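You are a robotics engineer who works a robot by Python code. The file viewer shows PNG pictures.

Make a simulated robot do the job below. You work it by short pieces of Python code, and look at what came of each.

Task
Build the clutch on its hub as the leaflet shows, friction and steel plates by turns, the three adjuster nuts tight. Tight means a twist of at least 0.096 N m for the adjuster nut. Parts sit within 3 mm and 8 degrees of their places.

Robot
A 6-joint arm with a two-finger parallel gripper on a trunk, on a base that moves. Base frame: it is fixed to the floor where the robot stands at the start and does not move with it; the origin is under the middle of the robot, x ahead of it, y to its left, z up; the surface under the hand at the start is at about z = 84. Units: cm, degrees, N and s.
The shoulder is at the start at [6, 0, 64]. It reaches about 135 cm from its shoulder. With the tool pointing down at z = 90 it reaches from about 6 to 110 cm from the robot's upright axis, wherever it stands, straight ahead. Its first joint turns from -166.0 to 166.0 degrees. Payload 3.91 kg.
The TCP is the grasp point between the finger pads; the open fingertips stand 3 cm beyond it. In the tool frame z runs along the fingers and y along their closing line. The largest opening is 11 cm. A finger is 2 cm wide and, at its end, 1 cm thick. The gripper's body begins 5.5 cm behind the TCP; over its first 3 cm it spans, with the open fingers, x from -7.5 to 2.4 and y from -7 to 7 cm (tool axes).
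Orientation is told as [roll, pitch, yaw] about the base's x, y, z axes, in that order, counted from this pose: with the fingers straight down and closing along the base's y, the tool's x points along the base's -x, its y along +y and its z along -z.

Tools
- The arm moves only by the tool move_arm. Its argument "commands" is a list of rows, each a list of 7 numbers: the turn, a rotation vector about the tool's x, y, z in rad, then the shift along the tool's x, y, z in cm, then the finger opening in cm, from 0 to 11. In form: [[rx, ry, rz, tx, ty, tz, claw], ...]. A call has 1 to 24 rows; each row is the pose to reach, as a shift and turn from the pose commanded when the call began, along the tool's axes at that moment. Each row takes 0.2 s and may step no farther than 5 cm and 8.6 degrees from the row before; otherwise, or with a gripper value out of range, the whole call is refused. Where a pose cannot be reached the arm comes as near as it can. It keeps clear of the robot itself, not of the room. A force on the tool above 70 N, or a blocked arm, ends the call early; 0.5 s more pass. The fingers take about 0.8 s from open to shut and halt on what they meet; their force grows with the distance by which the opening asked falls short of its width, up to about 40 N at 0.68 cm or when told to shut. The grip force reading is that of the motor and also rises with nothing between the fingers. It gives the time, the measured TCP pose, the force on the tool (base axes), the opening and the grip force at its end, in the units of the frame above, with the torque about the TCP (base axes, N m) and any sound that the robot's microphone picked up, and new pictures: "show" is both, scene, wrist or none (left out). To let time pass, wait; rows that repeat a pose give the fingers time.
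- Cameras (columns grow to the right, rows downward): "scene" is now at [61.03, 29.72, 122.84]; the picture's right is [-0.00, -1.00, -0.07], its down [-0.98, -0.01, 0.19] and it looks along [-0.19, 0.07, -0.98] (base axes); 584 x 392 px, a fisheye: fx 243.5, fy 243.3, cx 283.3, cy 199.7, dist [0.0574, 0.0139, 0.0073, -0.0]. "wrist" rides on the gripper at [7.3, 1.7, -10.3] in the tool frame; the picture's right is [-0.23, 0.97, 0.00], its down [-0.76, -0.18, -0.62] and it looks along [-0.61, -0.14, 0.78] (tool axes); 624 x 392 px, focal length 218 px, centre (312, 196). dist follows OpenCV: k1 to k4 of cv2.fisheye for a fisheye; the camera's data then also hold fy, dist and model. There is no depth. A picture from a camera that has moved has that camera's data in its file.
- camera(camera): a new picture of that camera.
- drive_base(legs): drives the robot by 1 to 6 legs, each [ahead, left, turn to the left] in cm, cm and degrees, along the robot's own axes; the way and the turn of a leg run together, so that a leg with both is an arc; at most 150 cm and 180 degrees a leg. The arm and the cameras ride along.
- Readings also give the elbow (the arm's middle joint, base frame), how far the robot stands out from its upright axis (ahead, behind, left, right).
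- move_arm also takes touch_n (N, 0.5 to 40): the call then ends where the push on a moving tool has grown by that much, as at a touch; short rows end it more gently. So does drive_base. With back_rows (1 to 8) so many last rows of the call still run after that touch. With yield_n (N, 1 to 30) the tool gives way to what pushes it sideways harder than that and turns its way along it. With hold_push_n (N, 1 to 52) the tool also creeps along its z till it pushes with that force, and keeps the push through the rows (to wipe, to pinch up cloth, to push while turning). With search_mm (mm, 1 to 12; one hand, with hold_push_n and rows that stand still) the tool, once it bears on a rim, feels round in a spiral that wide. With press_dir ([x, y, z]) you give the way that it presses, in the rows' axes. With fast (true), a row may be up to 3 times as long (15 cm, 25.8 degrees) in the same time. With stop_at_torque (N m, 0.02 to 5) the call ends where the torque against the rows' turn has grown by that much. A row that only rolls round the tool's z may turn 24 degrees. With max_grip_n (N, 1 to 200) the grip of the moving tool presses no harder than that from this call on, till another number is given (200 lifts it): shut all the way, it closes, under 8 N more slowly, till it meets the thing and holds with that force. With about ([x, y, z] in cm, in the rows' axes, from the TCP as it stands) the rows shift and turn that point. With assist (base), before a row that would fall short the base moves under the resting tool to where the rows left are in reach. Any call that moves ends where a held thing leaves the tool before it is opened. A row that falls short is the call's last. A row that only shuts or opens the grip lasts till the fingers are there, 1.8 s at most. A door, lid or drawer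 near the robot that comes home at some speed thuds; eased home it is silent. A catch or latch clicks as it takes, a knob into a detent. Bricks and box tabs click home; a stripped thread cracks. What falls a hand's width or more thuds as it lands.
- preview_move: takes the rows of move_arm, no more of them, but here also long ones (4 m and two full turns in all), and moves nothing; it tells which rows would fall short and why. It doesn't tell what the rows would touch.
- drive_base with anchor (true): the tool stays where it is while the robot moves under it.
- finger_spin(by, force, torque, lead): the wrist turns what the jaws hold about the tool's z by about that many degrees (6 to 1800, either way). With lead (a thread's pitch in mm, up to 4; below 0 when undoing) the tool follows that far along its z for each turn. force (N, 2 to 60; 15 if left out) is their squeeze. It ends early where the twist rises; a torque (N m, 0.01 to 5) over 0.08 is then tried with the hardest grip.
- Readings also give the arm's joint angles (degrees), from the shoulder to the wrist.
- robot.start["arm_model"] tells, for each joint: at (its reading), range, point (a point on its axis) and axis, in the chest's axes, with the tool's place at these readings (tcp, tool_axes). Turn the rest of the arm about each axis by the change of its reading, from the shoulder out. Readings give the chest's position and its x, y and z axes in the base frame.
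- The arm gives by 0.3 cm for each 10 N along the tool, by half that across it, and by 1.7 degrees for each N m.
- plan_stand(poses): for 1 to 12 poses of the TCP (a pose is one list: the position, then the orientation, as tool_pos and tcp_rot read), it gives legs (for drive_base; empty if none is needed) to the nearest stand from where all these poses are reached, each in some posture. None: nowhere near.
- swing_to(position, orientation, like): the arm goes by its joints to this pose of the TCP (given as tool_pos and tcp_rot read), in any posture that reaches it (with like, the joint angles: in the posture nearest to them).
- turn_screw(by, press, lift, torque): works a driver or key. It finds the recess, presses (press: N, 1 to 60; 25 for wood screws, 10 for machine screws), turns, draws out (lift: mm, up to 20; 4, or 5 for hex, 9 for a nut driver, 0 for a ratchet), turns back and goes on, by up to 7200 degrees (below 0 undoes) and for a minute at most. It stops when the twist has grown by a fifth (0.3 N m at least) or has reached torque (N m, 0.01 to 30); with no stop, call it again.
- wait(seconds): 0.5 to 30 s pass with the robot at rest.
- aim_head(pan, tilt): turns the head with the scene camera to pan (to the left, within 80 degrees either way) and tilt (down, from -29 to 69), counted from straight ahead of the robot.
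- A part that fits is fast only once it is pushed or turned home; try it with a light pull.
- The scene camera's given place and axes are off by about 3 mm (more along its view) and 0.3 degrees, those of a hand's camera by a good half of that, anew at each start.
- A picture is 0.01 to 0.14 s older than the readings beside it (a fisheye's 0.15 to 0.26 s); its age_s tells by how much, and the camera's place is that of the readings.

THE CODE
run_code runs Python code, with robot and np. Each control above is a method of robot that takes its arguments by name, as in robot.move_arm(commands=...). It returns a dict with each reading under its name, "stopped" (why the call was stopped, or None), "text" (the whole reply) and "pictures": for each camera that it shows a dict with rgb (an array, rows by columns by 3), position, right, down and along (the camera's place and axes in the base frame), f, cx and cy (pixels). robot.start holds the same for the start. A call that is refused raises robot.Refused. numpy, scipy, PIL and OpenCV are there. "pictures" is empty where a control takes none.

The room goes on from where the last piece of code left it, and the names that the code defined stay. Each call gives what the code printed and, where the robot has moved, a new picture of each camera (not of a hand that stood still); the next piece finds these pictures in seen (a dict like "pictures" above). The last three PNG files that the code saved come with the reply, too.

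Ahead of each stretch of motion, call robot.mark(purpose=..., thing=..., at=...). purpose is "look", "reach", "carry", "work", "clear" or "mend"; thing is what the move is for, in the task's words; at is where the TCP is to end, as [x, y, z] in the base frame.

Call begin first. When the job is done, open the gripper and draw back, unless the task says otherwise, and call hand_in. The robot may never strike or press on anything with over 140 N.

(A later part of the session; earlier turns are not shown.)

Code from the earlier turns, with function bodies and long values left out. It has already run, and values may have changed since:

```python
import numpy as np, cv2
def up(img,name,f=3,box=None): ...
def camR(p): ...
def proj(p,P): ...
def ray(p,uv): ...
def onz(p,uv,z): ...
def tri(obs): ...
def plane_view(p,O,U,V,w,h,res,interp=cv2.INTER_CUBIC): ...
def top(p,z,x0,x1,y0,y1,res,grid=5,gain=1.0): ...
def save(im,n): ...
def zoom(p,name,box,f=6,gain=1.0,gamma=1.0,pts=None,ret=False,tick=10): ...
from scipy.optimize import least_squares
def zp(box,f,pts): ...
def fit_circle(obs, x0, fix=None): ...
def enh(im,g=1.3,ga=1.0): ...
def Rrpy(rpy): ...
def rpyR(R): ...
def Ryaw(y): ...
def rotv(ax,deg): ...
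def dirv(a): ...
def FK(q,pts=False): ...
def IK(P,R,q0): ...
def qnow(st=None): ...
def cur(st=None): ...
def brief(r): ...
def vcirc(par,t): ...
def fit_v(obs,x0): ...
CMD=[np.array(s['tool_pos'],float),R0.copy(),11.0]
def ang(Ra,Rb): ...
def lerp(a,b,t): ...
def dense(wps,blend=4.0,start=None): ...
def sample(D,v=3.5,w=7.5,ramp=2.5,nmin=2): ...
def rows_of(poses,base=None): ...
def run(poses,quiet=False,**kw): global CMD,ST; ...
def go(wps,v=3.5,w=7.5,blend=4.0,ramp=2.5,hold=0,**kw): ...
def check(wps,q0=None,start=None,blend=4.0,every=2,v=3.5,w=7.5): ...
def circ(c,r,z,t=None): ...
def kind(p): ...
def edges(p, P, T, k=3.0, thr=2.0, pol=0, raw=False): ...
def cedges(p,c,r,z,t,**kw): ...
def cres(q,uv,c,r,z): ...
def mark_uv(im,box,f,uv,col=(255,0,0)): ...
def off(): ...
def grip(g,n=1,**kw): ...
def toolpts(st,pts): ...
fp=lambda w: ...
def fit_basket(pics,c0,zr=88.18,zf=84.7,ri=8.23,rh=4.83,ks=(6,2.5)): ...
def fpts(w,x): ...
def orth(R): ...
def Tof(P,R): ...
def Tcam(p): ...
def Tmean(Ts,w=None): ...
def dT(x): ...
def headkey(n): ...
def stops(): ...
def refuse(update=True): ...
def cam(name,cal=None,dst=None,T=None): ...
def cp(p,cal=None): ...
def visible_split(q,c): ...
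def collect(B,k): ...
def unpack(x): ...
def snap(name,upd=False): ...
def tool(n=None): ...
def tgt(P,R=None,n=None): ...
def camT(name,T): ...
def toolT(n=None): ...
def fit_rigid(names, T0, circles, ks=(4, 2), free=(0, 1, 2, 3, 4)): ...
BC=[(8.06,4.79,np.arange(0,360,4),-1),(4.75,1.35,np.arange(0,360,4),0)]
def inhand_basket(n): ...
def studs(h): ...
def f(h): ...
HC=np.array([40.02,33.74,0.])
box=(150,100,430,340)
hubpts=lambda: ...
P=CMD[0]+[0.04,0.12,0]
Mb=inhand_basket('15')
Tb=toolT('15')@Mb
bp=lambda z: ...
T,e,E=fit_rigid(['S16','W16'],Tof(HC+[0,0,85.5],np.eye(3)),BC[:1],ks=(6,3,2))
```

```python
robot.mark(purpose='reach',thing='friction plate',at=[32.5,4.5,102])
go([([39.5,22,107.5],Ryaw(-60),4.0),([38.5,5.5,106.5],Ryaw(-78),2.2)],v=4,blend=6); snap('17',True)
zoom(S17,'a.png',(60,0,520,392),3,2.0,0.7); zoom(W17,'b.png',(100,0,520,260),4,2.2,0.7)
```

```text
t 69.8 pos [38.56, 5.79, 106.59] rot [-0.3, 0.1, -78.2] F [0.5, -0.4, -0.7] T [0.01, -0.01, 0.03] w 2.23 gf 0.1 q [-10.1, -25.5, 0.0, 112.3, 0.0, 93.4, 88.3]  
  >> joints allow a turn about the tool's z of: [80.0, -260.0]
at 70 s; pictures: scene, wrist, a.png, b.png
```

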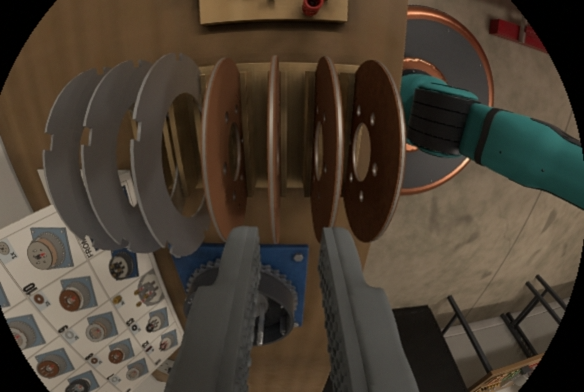

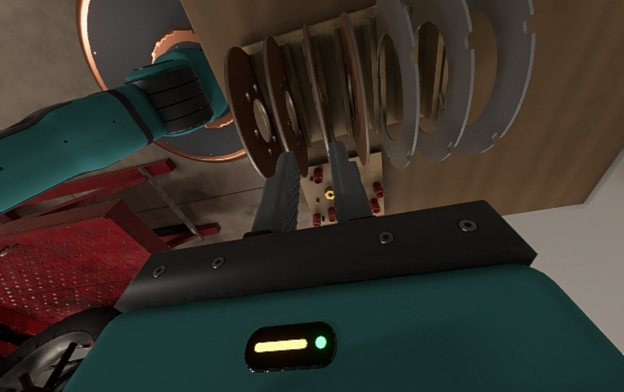

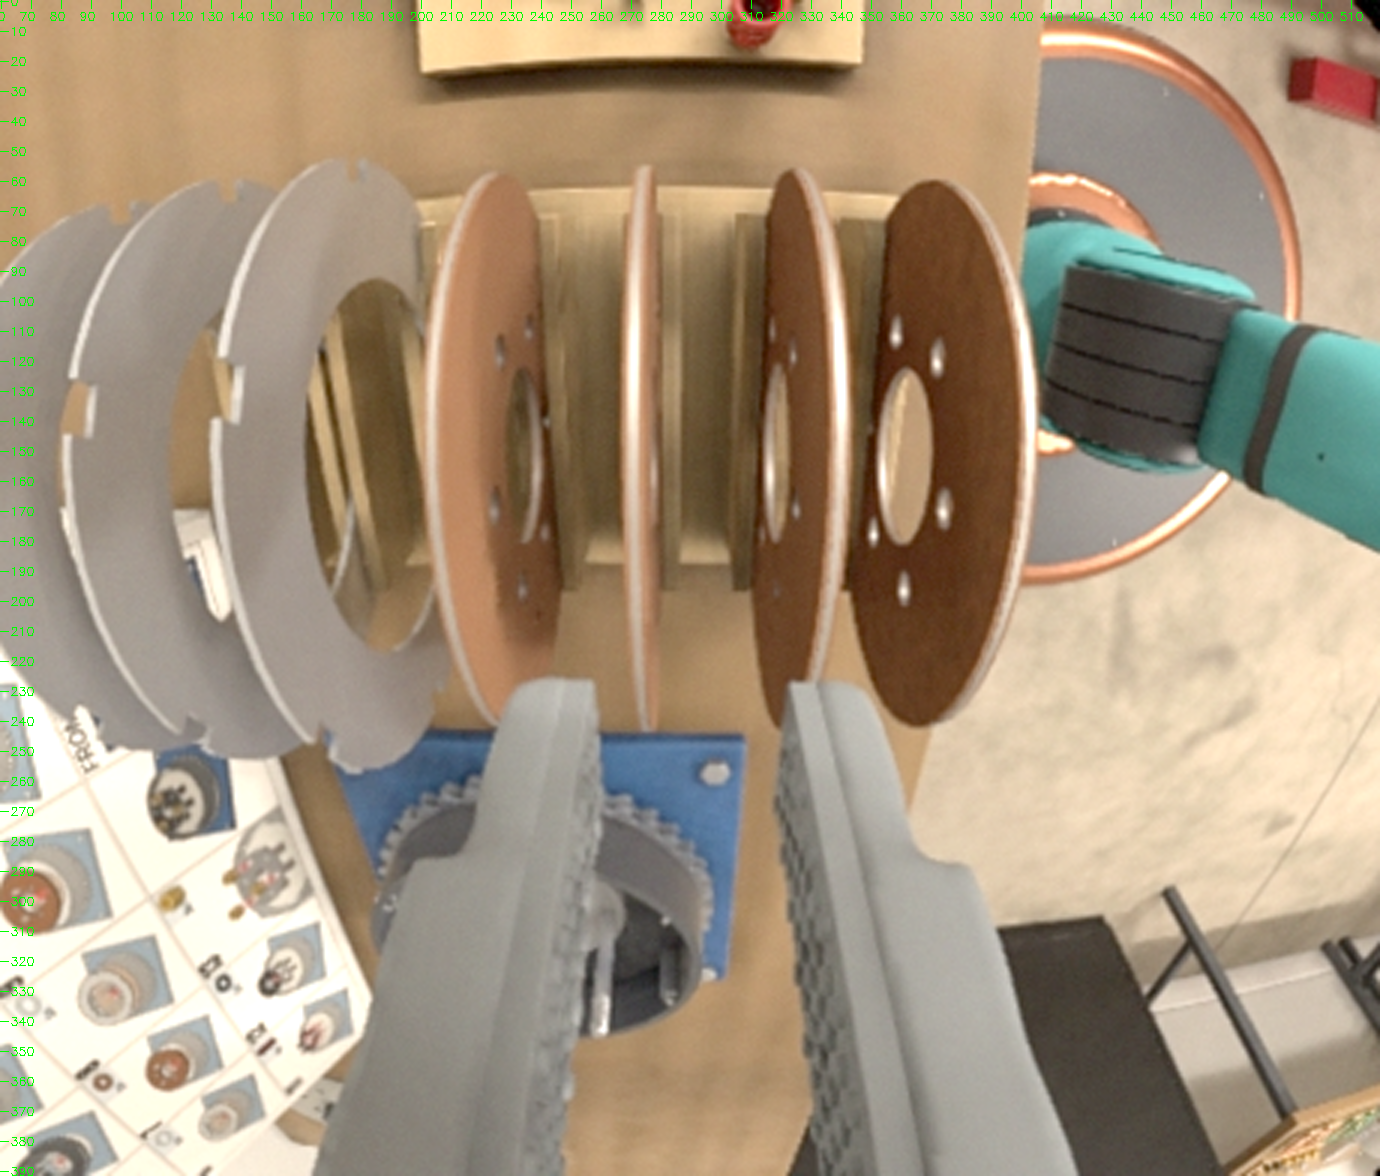

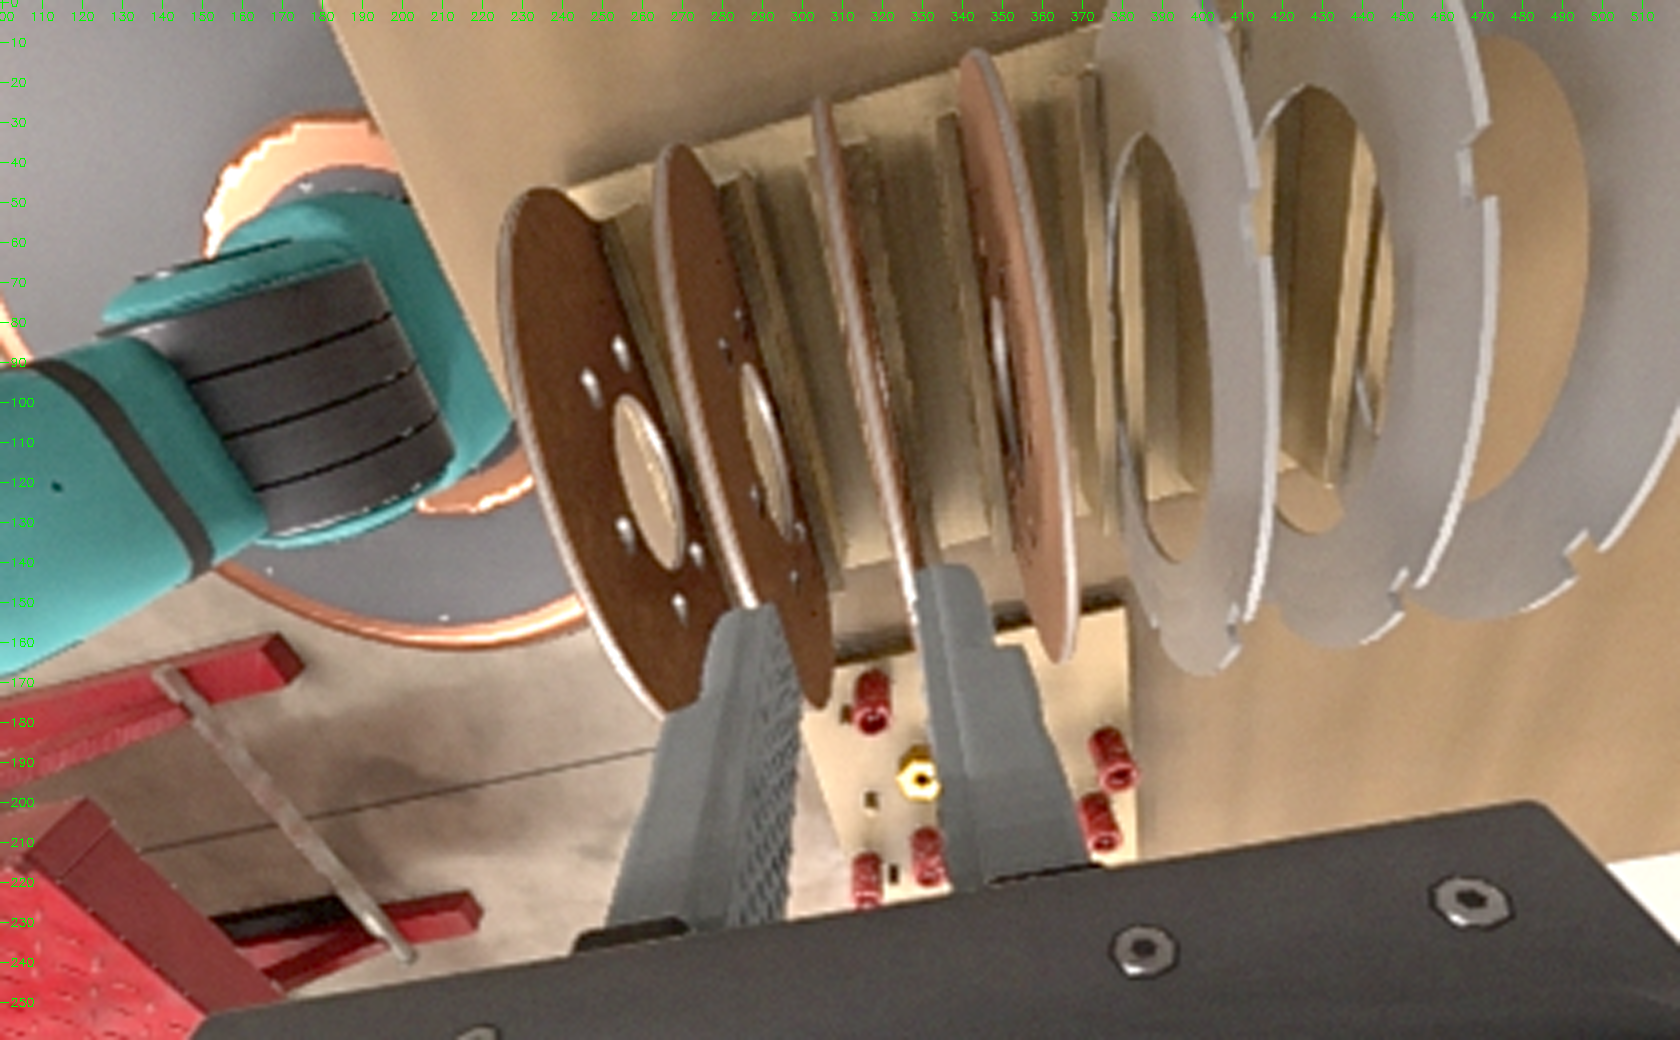

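```python
zoom(S17,'a.png',(300,50,420,250),8,3.0,0.7); zoom(W17,'b.png',(215,25,320,185),9,3.0,0.7)
```

```text
at 70 s; pictures: a.png, b.png
```

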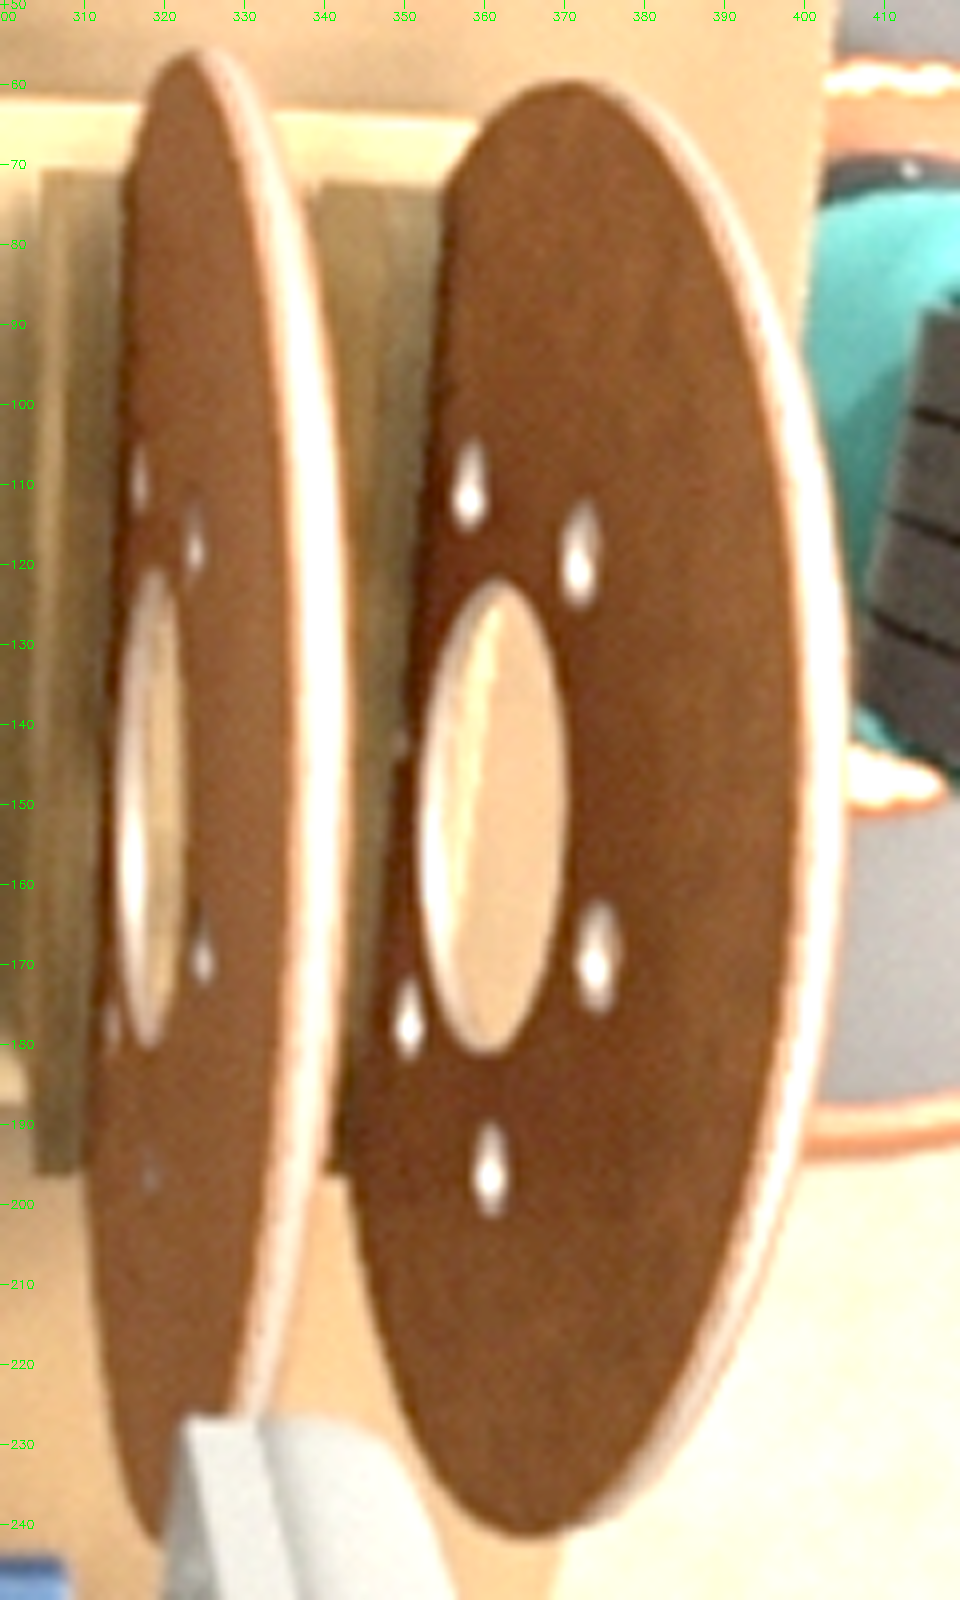

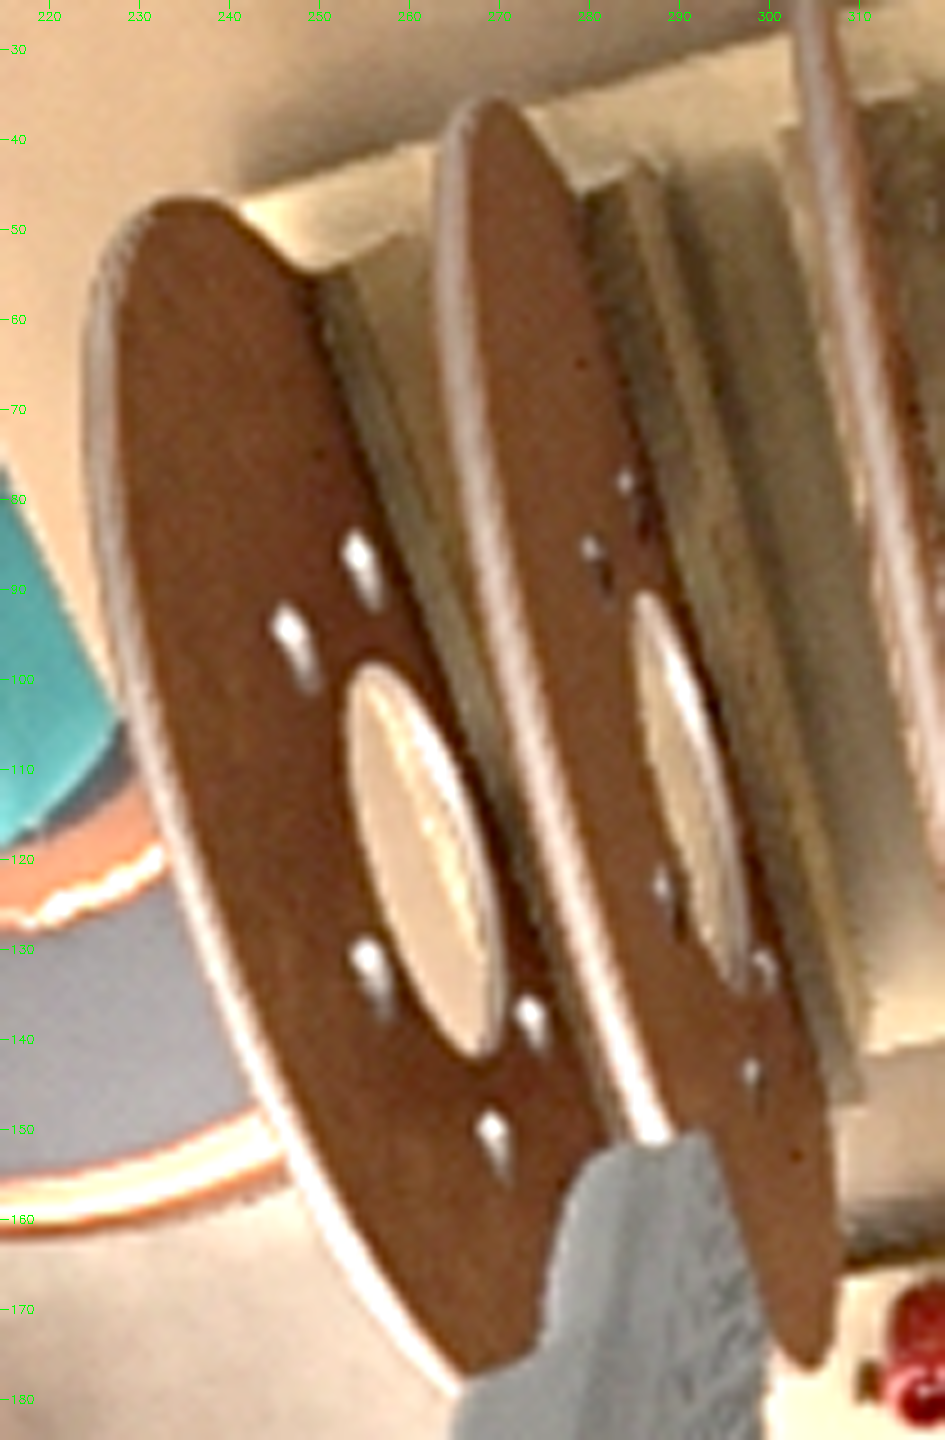

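```python
TT=np.arange(0,360,1.0)
def cres2(q,uv,r,z,c=(0,0)):
    C=proj(q,circ(c,r,z,TT)); D=np.linalg.norm(uv[:,None]-C[None],axis=2); i=D.argmin(1)
    t=C[(i+1)%360]-C[i-1]; t/=np.linalg.norm(t,axis=1,keepdims=True); d=uv-C[i]
    return d[:,0]*t[:,1]-d[:,1]*t[:,0]
def Tplate(c,az=12.2): 
    z=dirv(az); x=np.array([0,0,1.]); return Tof(c,np.stack([x,np.cross(z,x),z],1))
hS={90:[(472,437),(469,528)],30:[(587,500),(578,607)],-30:[(600,900),(598,1013)],-90:[(490,1122),(492,1218)],-150:[(410,977),(410,1060)]}
hW={-90:[(355,530),(378,612)],-30:[(285,605),(312,693)],30:[(365,938),(386,1020)],90:[(490,1113),(506,1185)],150:[(525,995),(545,1058)]}
HO={'S17':{a:zp((300,50),8,v) for a,v in hS.items()},'W17':{a:zp((215,25),9,v) for a,v in hW.items()}}
X={a:tri([(cam(n),HO[n][a].mean(0)) for n in HO]) for a in (90,30,-30,-90)}
for a,v in X.items(): print(a,v[0].round(2),v[1])
c0=(X[90][0]+X[-90][0])/2; T=Tplate(c0)
par=dict(R=7.3,rb=2.4,rs=3.6,t=0.4)
for k in (6,3,1.5):
    E=[]
    for n in HO:
        q=camT(n,T)
        E.append((n,'R',0,cedges(q,(0,0),par['R'],0,np.arange(-80,81,3),k=k,pol=1)))
        E.append((n,'rb',0,cedges(q,(0,0),par['rb'],0,np.arange(0,360,8),k=k,pol=-1)))
    def f(x):
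        Tx=T@dT(x[:6]); pr=dict(R=x[6],rb=x[7],rs=x[8]); cs={n:camT(n,Tx) for n in HO}
        return np.concatenate([cres2(cs[n],uv,pr[rk],z) for n,rk,z,uv in E]+[proj(cs[n],circ((0,0),x[8],0,[a]))[0]-uv.mean(0) for n in HO for a,uv in HO[n].items()])
    r=least_squares(f,np.r_[np.zeros(6),par['R'],par['rb'],par['rs']],loss='cauchy',f_scale=0.3*k); T=T@dT(r.x[:6]); par.update(R=r.x[6],rb=r.x[7],rs=r.x[8])
    print(T[:3,3].round(2),{a:round(b,3) for a,b in par.items()},np.median(abs(r.fun)).round(2))
def desc(T): return 'c %s az %.2f lean %.2f roll %.2f'%(T[:3,3].round(2),np.degrees(np.arctan2(T[1,2],T[0,2])),np.degrees(np.arcsin(T[2,2])),np.degrees(np.arcsin(T[2,1])))
print(desc(T),r.fun[-20:].round(1)); TF4=T.copy()
for n in HO:
    for a,uv in HO[n].items():
        P=onz(camT(n,T),uv,0); print(n,a,np.linalg.norm(P[0]-P[1]).round(2),end='; ')
def fplate_pts(T,R=None,t=0.4):
    R=R or par['R']; w=lambda P:P@T[:3,:3].T+T[:3,3]
    return [(w(circ((0,0),R,0,np.arange(0,360,4))),(0,255,0)),(w(circ((0,0),R,-t,np.arange(-80,80,4))),(0,0,255)),(w(circ((0,0),par['rb'],0,np.arange(0,360,15))),(0,255,0))]+[(w(circ(c,0.42,0,np.arange(0,360,90))),(255,0,0)) for c in circ((0,0),par['rs'],0,np.arange(30,390,60))]
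zoom(cam('S17'),'a.png',(300,50,420,250),8,2.0,0.7,pts=fplate_pts(T)); zoom(cam('W17'),'b.png',(215,25,320,185),9,2.0,0.7,pts=fplate_pts(T))
```

```text
90 [33.7   1.23 93.09] [array([7.03, 1.15]), array([ 4.17, -1.26])]
30 [31.15  1.99 89.21] [array([3.1 , 0.39]), array([ 2.03, -0.76])]
-30 [30.45  6.51 90.11] [array([-5.29, -0.26]), array([-3.85,  1.91])]
-90 [32.25  8.07 93.22] [array([-6.39, -0.38]), array([-4.86,  2.25])]
[32.66  4.81 93.14] {'R': np.float64(7.364), 'rb': np.float64(2.553), 'rs': np.float64(3.552), 't': 0.4} 0.81
[32.55  4.95 93.02] {'R': np.float64(7.529), 'rb': np.float64(2.477), 'rs': np.float64(3.359), 't': 0.4} 0.49
[32.54  4.94 93.02] {'R': np.float64(7.519), 'rb': np.float64(2.459), 'rs': np.float64(3.356), 't': 0.4} 0.35
c [32.54  4.94 93.02] az 11.65 lean -2.73 roll 2.26 [ 11.3   8.5   5.   35.   -5.7  27.9  -3.8   0.    2.7 -12.7  -8.2  -0.1
   0.   15.8   4.3  11.5  -0.3  -4.2  -6.1 -12.2]
S17 90 1.01; S17 30 0.96; S17 -30 0.97; S17 -90 0.99; S17 -150 1.02; W17 -90 0.98; W17 -30 0.92; W17 30 0.92; W17 90 0.96; W17 150 0.96;
at 70 s; pictures: a.png, b.png
```

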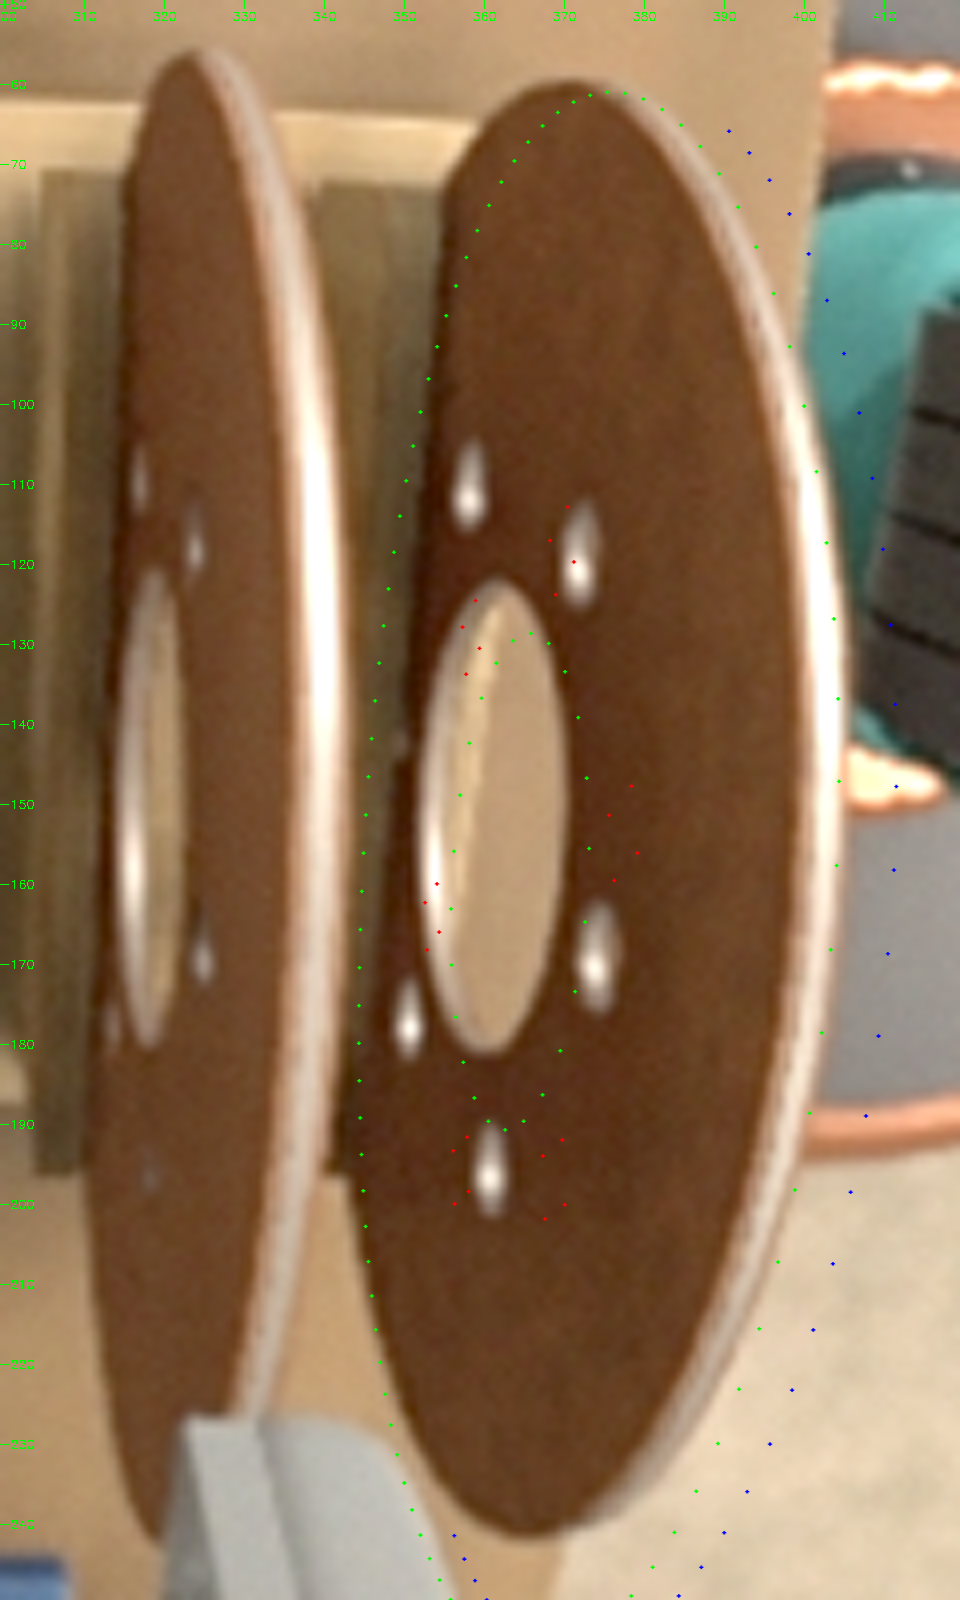

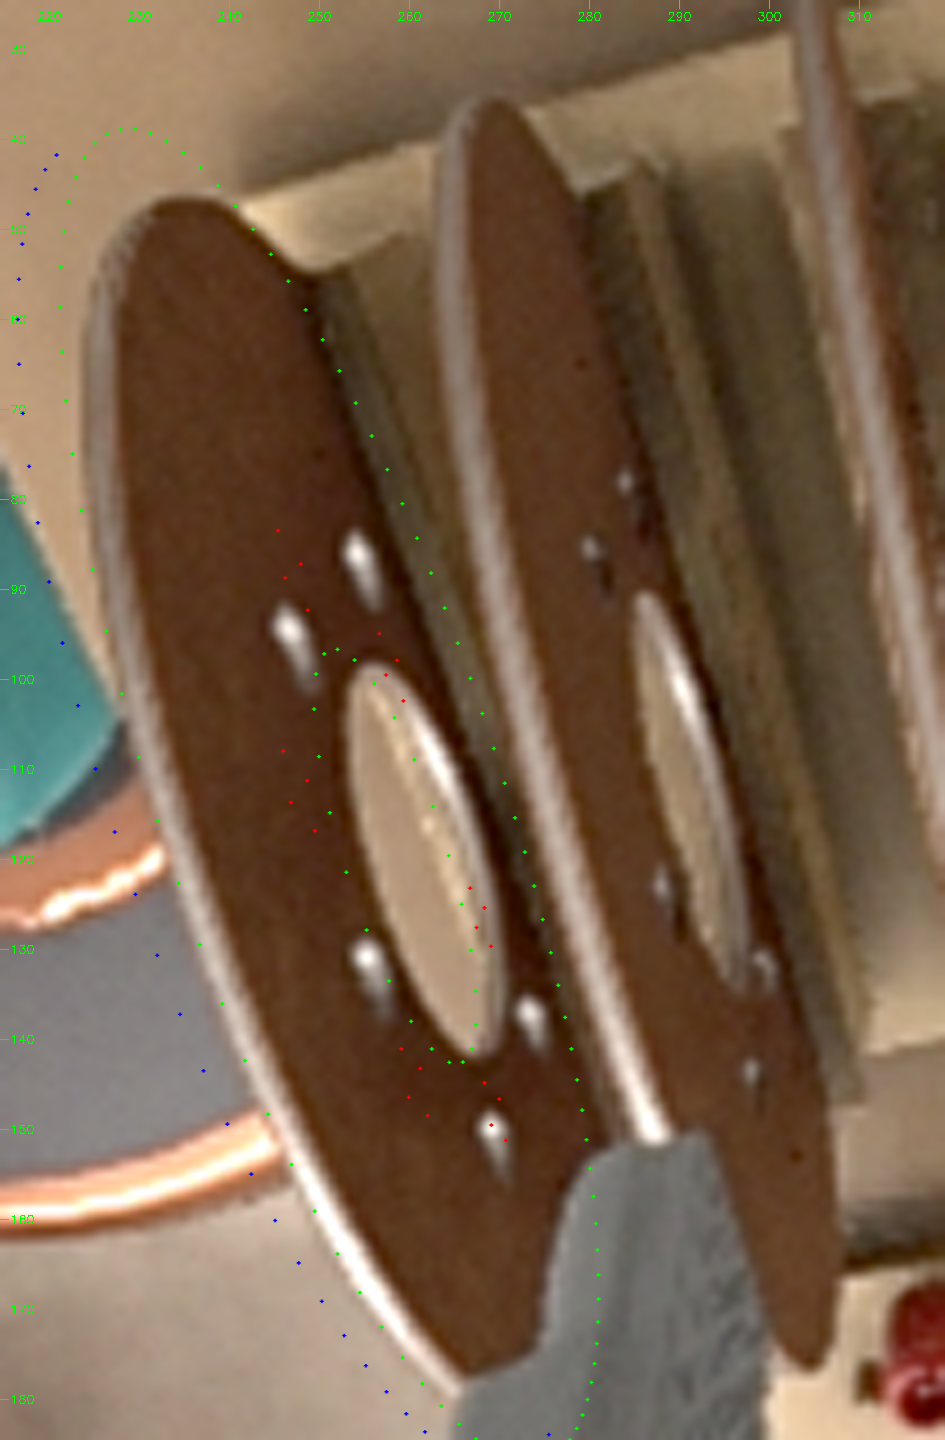

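```python
hS={120:[(472,437),(469,528)],60:[(587,500),(578,607)],0:[(600,900),(598,1013)],-60:[(490,1122),(492,1218)],-120:[(410,977),(410,1060)]}
hW={-120:[(355,530),(378,612)],-60:[(285,605),(312,693)],0:[(365,938),(386,1020)],60:[(490,1113),(506,1185)],120:[(525,995),(545,1058)]}
HO={'S17':{a:zp((300,50),8,v) for a,v in hS.items()},'W17':{a:zp((215,25),9,v) for a,v in hW.items()}}
X={a:tri([(cam(n),HO[n][a].mean(0)) for n in HO]) for a in hS}
for a,v in X.items(): print(a,v[0].round(2),v[1])
c0=(X[60][0]+X[-120][0]+X[-60][0]+X[120][0])/4; T=Tplate(c0)
par=dict(R=7.2,rb=2.4,rs=3.6,t=0.4)
for k in (4,2.5,1.5):
    E=[]
    for n in HO:
        q=camT(n,T)
        E.append((n,'R',0,cedges(q,(0,0),par['R'],0,np.arange(-100,101,3),k=k,pol=-1)))
        E.append((n,'rb',0,cedges(q,(0,0),par['rb'],0,np.arange(0,360,8),k=k,pol=1)))
    def f(x):
        Tx=T@dT(x[:6]); pr=dict(R=x[6],rb=x[7],rs=x[8]); cs={n:camT(n,Tx) for n in HO}
        return np.concatenate([cres2(cs[n],uv,pr[rk],z) for n,rk,z,uv in E]+[proj(cs[n],circ((0,0),x[8],0,[a]))[0]-uv.mean(0) for n in HO for a,uv in HO[n].items()])
    r=least_squares(f,np.r_[np.zeros(6),par['R'],par['rb'],par['rs']],loss='cauchy',f_scale=0.3*k); T=T@dT(r.x[:6]); par.update(R=r.x[6],rb=r.x[7],rs=r.x[8])
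    print(T[:3,3].round(2),{a:round(b,3) for a,b in par.items()},np.median(abs(r.fun)).round(2),[len(e[3]) for e in E])
print(desc(T),r.fun[-20:].round(1)); TF4=T.copy()
for n in HO:
    for a,uv in HO[n].items():
        P=onz(camT(n,T),uv,0); print(n,a,np.linalg.norm(P[0]-P[1]).round(2),end='; ')
def fplate_pts(T,R=None,t=0.3):
    R=R or par['R']; w=lambda P:P@T[:3,:3].T+T[:3,3]
    return [(w(circ((0,0),R,0,np.arange(0,360,4))),(0,255,0)),(w(circ((0,0),R,-t,np.arange(-80,80,4))),(0,0,255)),(w(circ((0,0),par['rb'],0,np.arange(0,360,15))),(0,255,0))]+[(w(circ(c,0.46,0,np.arange(0,360,90))),(255,0,0)) for c in circ((0,0),par['rs'],0,np.arange(0,360,60))]
zoom(cam('S17'),'a.png',(300,50,420,250),8,2.0,0.7,pts=fplate_pts(T)); zoom(cam('W17'),'b.png',(215,25,320,185),9,2.0,0.7,pts=fplate_pts(T))
```

```text
120 [33.32  1.54 90.22] [array([-0.1 , -0.01]), array([-0.06,  0.02])]
60 [33.37  1.54 94.01] [array([-0.21, -0.02]), array([-0.12,  0.05])]
0 [32.7   4.6  95.78] [array([-0.23, -0.03]), array([-0.14,  0.06])]
-60 [32.04  7.65 93.95] [array([-0.18, -0.02]), array([-0.14,  0.05])]
-120 [32.03  7.64 90.31] [array([-0.2 , -0.02]), array([-0.16,  0.06])]
[32.7   4.61 92.16] {'R': np.float64(7.256), 'rb': np.float64(2.383), 'rs': np.float64(3.602), 't': 0.4} 0.21 [67, 45, 45, 44]
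[32.71  4.6  92.17] {'R': np.float64(7.245), 'rb': np.float64(2.391), 'rs': np.float64(3.604), 't': 0.4} 0.15 [67, 42, 48, 45]
[32.71  4.59 92.18] {'R': np.float64(7.24), 'rb': np.float64(2.396), 'rs': np.float64(3.605), 't': 0.4} 0.14 [64, 45, 45, 42]
c [32.71  4.59 92.18] az 12.19 lean 0.10 roll 0.12 [-0.2  0.2 -0.3 -0.  -0.2  0.1 -0.2  0.1 -0.3  0.2 -0.   0.1 -0.1  0.1
 -0.2  0.1 -0.1 -0.1  0.2  0.5]
S17 120 0.96; S17 60 0.95; S17 0 0.97; S17 -60 0.97; S17 -120 0.97; W17 -120 0.95; W17 -60 0.91; W17 0 0.91; W17 60 0.94; W17 120 0.93;
at 70 s; pictures: a.png, b.png
```

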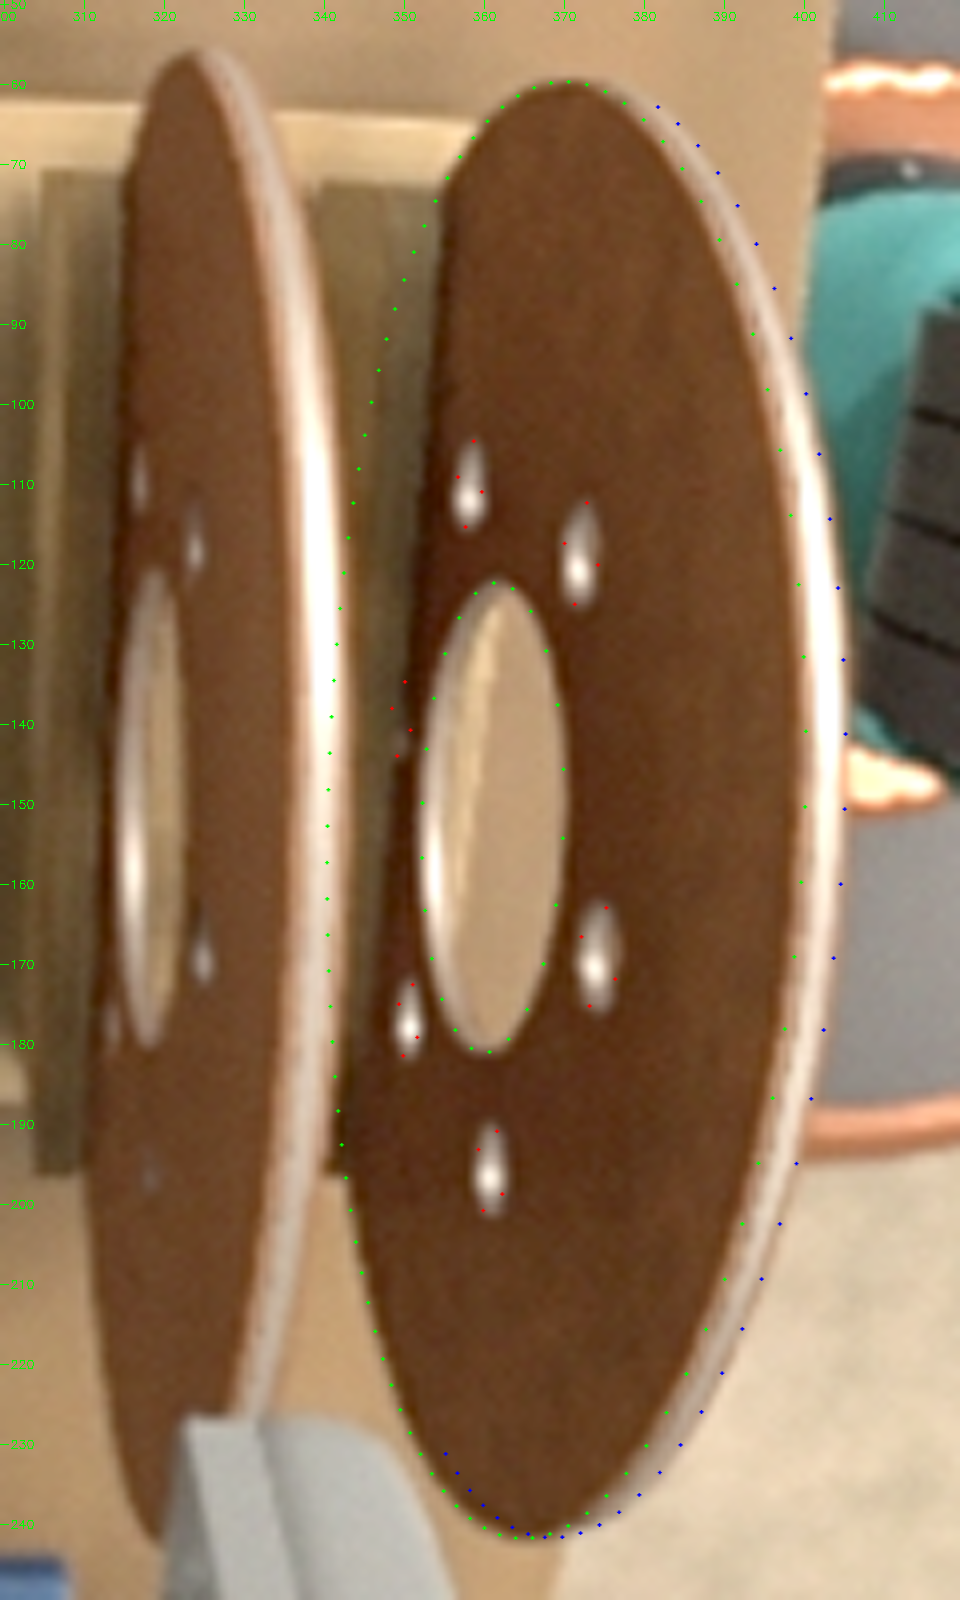

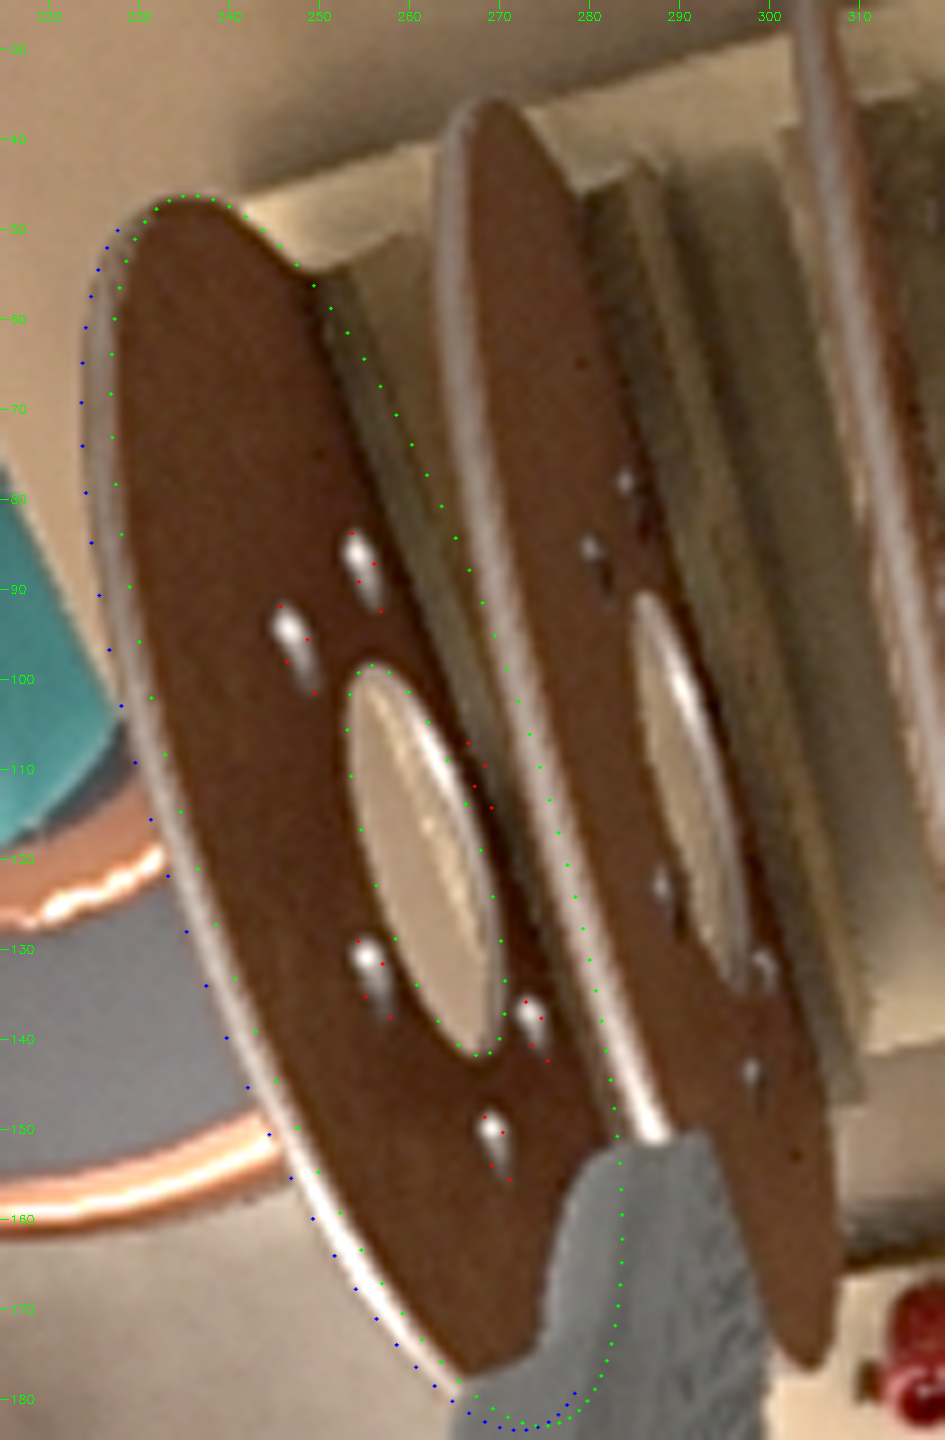

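```python
def Rflat(a,tilt=0):
    # tool comes from direction a (deg), z toward the hub, y up; tilt>0: fingers point down
    z=-dirv(a)*np.cos(np.radians(tilt))+np.array([0,0,-np.sin(np.radians(tilt))]); x=dirv(a-90); return np.stack([x,np.cross(z,x),z],1)
RG=Ryaw(-77.8)
print(Rflat(192.2,90).round(2),RG.round(2))
Pg=TF4[:3,3]-0.17*dirv(12.2)+[0,0,8.44]
qg,_=IK(Pg,RG,qnow())
for a in (132.2,162.2,192.2,222.2):
    Pf=HC+8.44*dirv(a)+[0,0,96.5]
    print('---',a)
    q=check([(Pg+[0,0,12],RG),(Pg+[0,0,12]+18*dirv(102.2),Rflat(192.2,80)),(Pf+[0,0,3],Rflat(a)),(Pf-[0,0,4],None)],q0=qg,start=(Pg,RG,0),every=4,v=4,w=8)
```

```text
[[-0.21  0.98  0.  ]
 [ 0.98  0.21  0.  ]
 [ 0.    0.   -1.  ]] [[-0.21  0.98  0.  ]
 [ 0.98  0.21  0.  ]
 [ 0.    0.   -1.  ]]
--- 132.2
23 rows
0 [ 32.5   4.6 101.4] [  0.   0. -78.] 0.0 q [-10. -32. 122.  -0.  91.  88.] err 0.0 elbow [-21.  -5. 117.]
4 [ 31.6   8.8 112.6] [  2.   0. -78.] 0.0 q [-19. -31. 109.  -0. 100.  97.] err 0.0 elbow [-19.  -9. 117.]
8 [ 29.2  23.3 111.6] [ 15.  -3. -82.] 0.0 q [-53. -28. 110. -13.  90. 134.] err 0.0 elbow [ -8. -19. 118.]
12 [ 31.   29.2 107.4] [  41.  -11. -101.] 0.0 q [-71. -22. 115. -42.  90. 169.] err 0.0 elbow [  0. -17. 121.]
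13 [ 31.4  30.7 106.4] [  48.  -11. -106.] 0.0 q [-72. -20. 116. -47.  92. 172.] err 1.7 elbow [  1. -15. 121.]
14 [ 31.9  32.1 105.3] [  55.  -11. -112.] 0.0 q [-72. -18. 115. -52.  94. 172.] err 4.71 elbow [  2. -13. 122.]
15 [ 32.3  33.5 104.3] [  62.  -10. -117.] 0.0 q [-72. -15. 115. -57.  96. 172.] err 7.66 elbow [  3. -11. 122.]
16 [ 32.8  35.  103.2] [  68.   -9. -122.] 0.0 q [-73. -13. 114. -61. 100. 172.] err 10.49 elbow [  4.  -8. 123.]
17 [ 33.2  36.4 102.1] [  75.   -7. -127.] 0.0 q [-73. -10. 114. -67. 104. 172.] err 13.15 elbow [  5.  -5. 123.]
18 [ 33.7  37.8 101.1] [  81.   -5. -131.] 0.0 q [-74.  -6. 113. -72. 109. 172.] err 15.61 elbow [  6.  -2. 123.]
19 [34.1 39.3 99.3] [  87.   -2. -136.] 0.0 q [-75.  -3. 113. -78. 114. 172.] err 18.13 elbow [  7.   2. 124.]
20 [34.4 40.  95.6] [  90.    0. -138.] 0.0 q [-74.  -1. 114. -80. 115. 172.] err 20.76 elbow [  7.   4. 123.]
21 [34.4 40.  93.3] [  90.    0. -138.] 0.0 q [-74.   0. 115. -79. 115. 172.] err 21.96 elbow [  7.   5. 123.]
22 [34.4 40.  92.5] [  90.    0. -138.] 0.0 q [-74.   0. 115. -79. 115. 172.] err 22.37 elbow [  7.   5. 123.]
--- 162.2
21 rows
0 [ 32.5   4.6 101.4] [  0.   0. -78.] 0.0 q [-10. -32. 122.  -0.  91.  88.] err 0.0 elbow [-21.  -5. 117.]
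4 [ 31.6   9.1 112.6] [  3.   0. -78.] 0.0 q [-20. -31. 109.  -0.  99.  98.] err 0.0 elbow [-19.  -9. 117.]
8 [ 29.1  23.5 111.3] [ 18.  -2. -81.] 0.0 q [-54. -29. 111. -14.  87. 134.] err 0.0 elbow [ -9. -20. 118.]
12 [ 30.3  28.9 106.3] [ 48.  -5. -92.] 0.0 q [-74. -27. 121. -49.  81. 169.] err 0.0 elbow [ -0. -22. 119.]
13 [ 30.6  30.3 105.1] [ 56.  -5. -95.] 0.0 q [-75. -26. 122. -55.  80. 172.] err 2.25 elbow [  0. -21. 119.]
14 [ 30.9  31.6 103.9] [ 64.  -5. -98.] 0.0 q [-75. -25. 123. -60.  81. 172.] err 5.46 elbow [  1. -20. 120.]
15 [ 31.2  32.9 102.6] [  71.   -4. -101.] 0.0 q [-76. -23. 124. -65.  82. 172.] err 8.67 elbow [  1. -18. 120.]
16 [ 31.5  34.3 101.4] [  79.   -3. -104.] 0.0 q [-77. -21. 124. -71.  84. 172.] err 11.83 elbow [  2. -17. 121.]
17 [31.8 35.6 99.5] [  86.   -1. -107.] 0.0 q [-78. -20. 125. -77.  87. 172.] err 15.16 elbow [  3. -15. 121.]
18 [32.  36.3 95.7] [  90.    0. -108.] 0.0 q [-78. -18. 127. -79.  87. 172.] err 18.16 elbow [  3. -14. 122.]
19 [32.  36.3 93.3] [  90.    0. -108.] 0.0 q [-78. -18. 129. -78.  86. 172.] err 19.27 elbow [  3. -14. 122.]
20 [32.  36.3 92.5] [  90.    0. -108.] 0.0 q [-78. -18. 129. -77.  85. 172.] err 19.64 elbow [  3. -14. 122.]
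--- 192.2
21 rows
0 [ 32.5   4.6 101.4] [  0.   0. -78.] 0.0 q [-10. -32. 122.  -0.  91.  88.] err 0.0 elbow [-21.  -5. 117.]
4 [ 31.7   8.6 112.6] [  2.   0. -78.] 0.0 q [-19. -31. 109.  -0. 100.  97.] err 0.0 elbow [-19.  -8. 117.]
8 [ 29.1  22.7 111.5] [ 17.   0. -78.] 0.0 q [-51. -30. 111. -11.  86. 129.] err 0.0 elbow [-10. -20. 118.]
12 [ 30.2  26.8 106.4] [ 48.   0. -78.] 0.0 q [-69. -34. 124. -42.  66. 156.] err 0.0 elbow [ -5. -27. 116.]
14 [ 30.8  28.7 103.9] [ 63.   0. -78.] 0.0 q [-74. -34. 131. -62.  61. 172.] err 0.68 elbow [ -2. -28. 116.]
15 [ 31.   29.6 102.6] [ 71.   0. -78.] 0.0 q [-73. -34. 133. -68.  58. 172.] err 3.66 elbow [ -3. -28. 116.]
16 [ 31.3  30.5 101.4] [ 79.   0. -78.] 0.0 q [-72. -35. 135. -73.  55. 172.] err 6.77 elbow [ -3. -29. 115.]
17 [31.6 31.5 99.3] [ 86.   0. -78.] 0.0 q [-72. -35. 136. -78.  53. 172.] err 10.25 elbow [ -4. -29. 115.]
18 [31.8 32.  95.6] [ 90.   0. -78.] 0.0 q [-71. -36. 139. -80.  51. 172.] err 13.09 elbow [ -4. -29. 115.]
19 [31.8 32.  93.3] [ 90.   0. -78.] 0.0 q [-70. -36. 141. -79.  49. 172.] err 14.02 elbow [ -5. -29. 115.]
20 [31.8 32.  92.5] [ 90.   0. -78.] 0.0 q [-69. -36. 141. -79.  48. 172.] err 14.33 elbow [ -5. -29. 115.]
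--- 222.2
21 rows
0 [ 32.5   4.6 101.4] [  0.   0. -78.] 0.0 q [-10. -32. 122.  -0.  91.  88.] err 0.0 elbow [-21.  -5. 117.]
4 [ 31.6   9.  112.6] [  3.   0. -78.] 0.0 q [-20. -31. 109.  -0.  99.  97.] err 0.0 elbow [-19.  -9. 117.]
8 [ 29.3  22.6 111.2] [ 18.   2. -75.] 0.0 q [-50. -31. 112.  -9.  83. 125.] err 0.0 elbow [-11. -20. 117.]
12 [ 31.2  25.  106.3] [ 48.   5. -63.] 0.0 q [-55. -39. 127. -23.  49. 129.] err 0.0 elbow [-13. -28. 113.]
16 [ 33.   27.2 101.4] [ 79.   3. -52.] 0.0 q [-51. -42. 142. -77.  12. 172.] err 0.75 elbow [-17. -28. 111.]
17 [33.5 27.8 99.5] [ 86.   1. -49.] 0.0 q [-46. -43. 144. -80.   3. 172.] err 4.45 elbow [-20. -26. 111.]
18 [33.8 28.1 95.7] [ 90.   0. -48.] 0.0 q [-49. -38. 147.  25. -17.  66.] err 3.96 elbow [-15. -24. 114.]
19 [33.8 28.1 93.3] [ 90.   0. -48.] 0.0 q [-49. -36. 147.  26. -17.  65.] err 5.71 elbow [-14. -24. 115.]
20 [33.8 28.1 92.5] [ 90.   0. -48.] 0.0 q [-49. -36. 147.  27. -17.  65.] err 6.28 elbow [-14. -23. 115.]
at 70 s; pictures: none, as the robot has not moved
```

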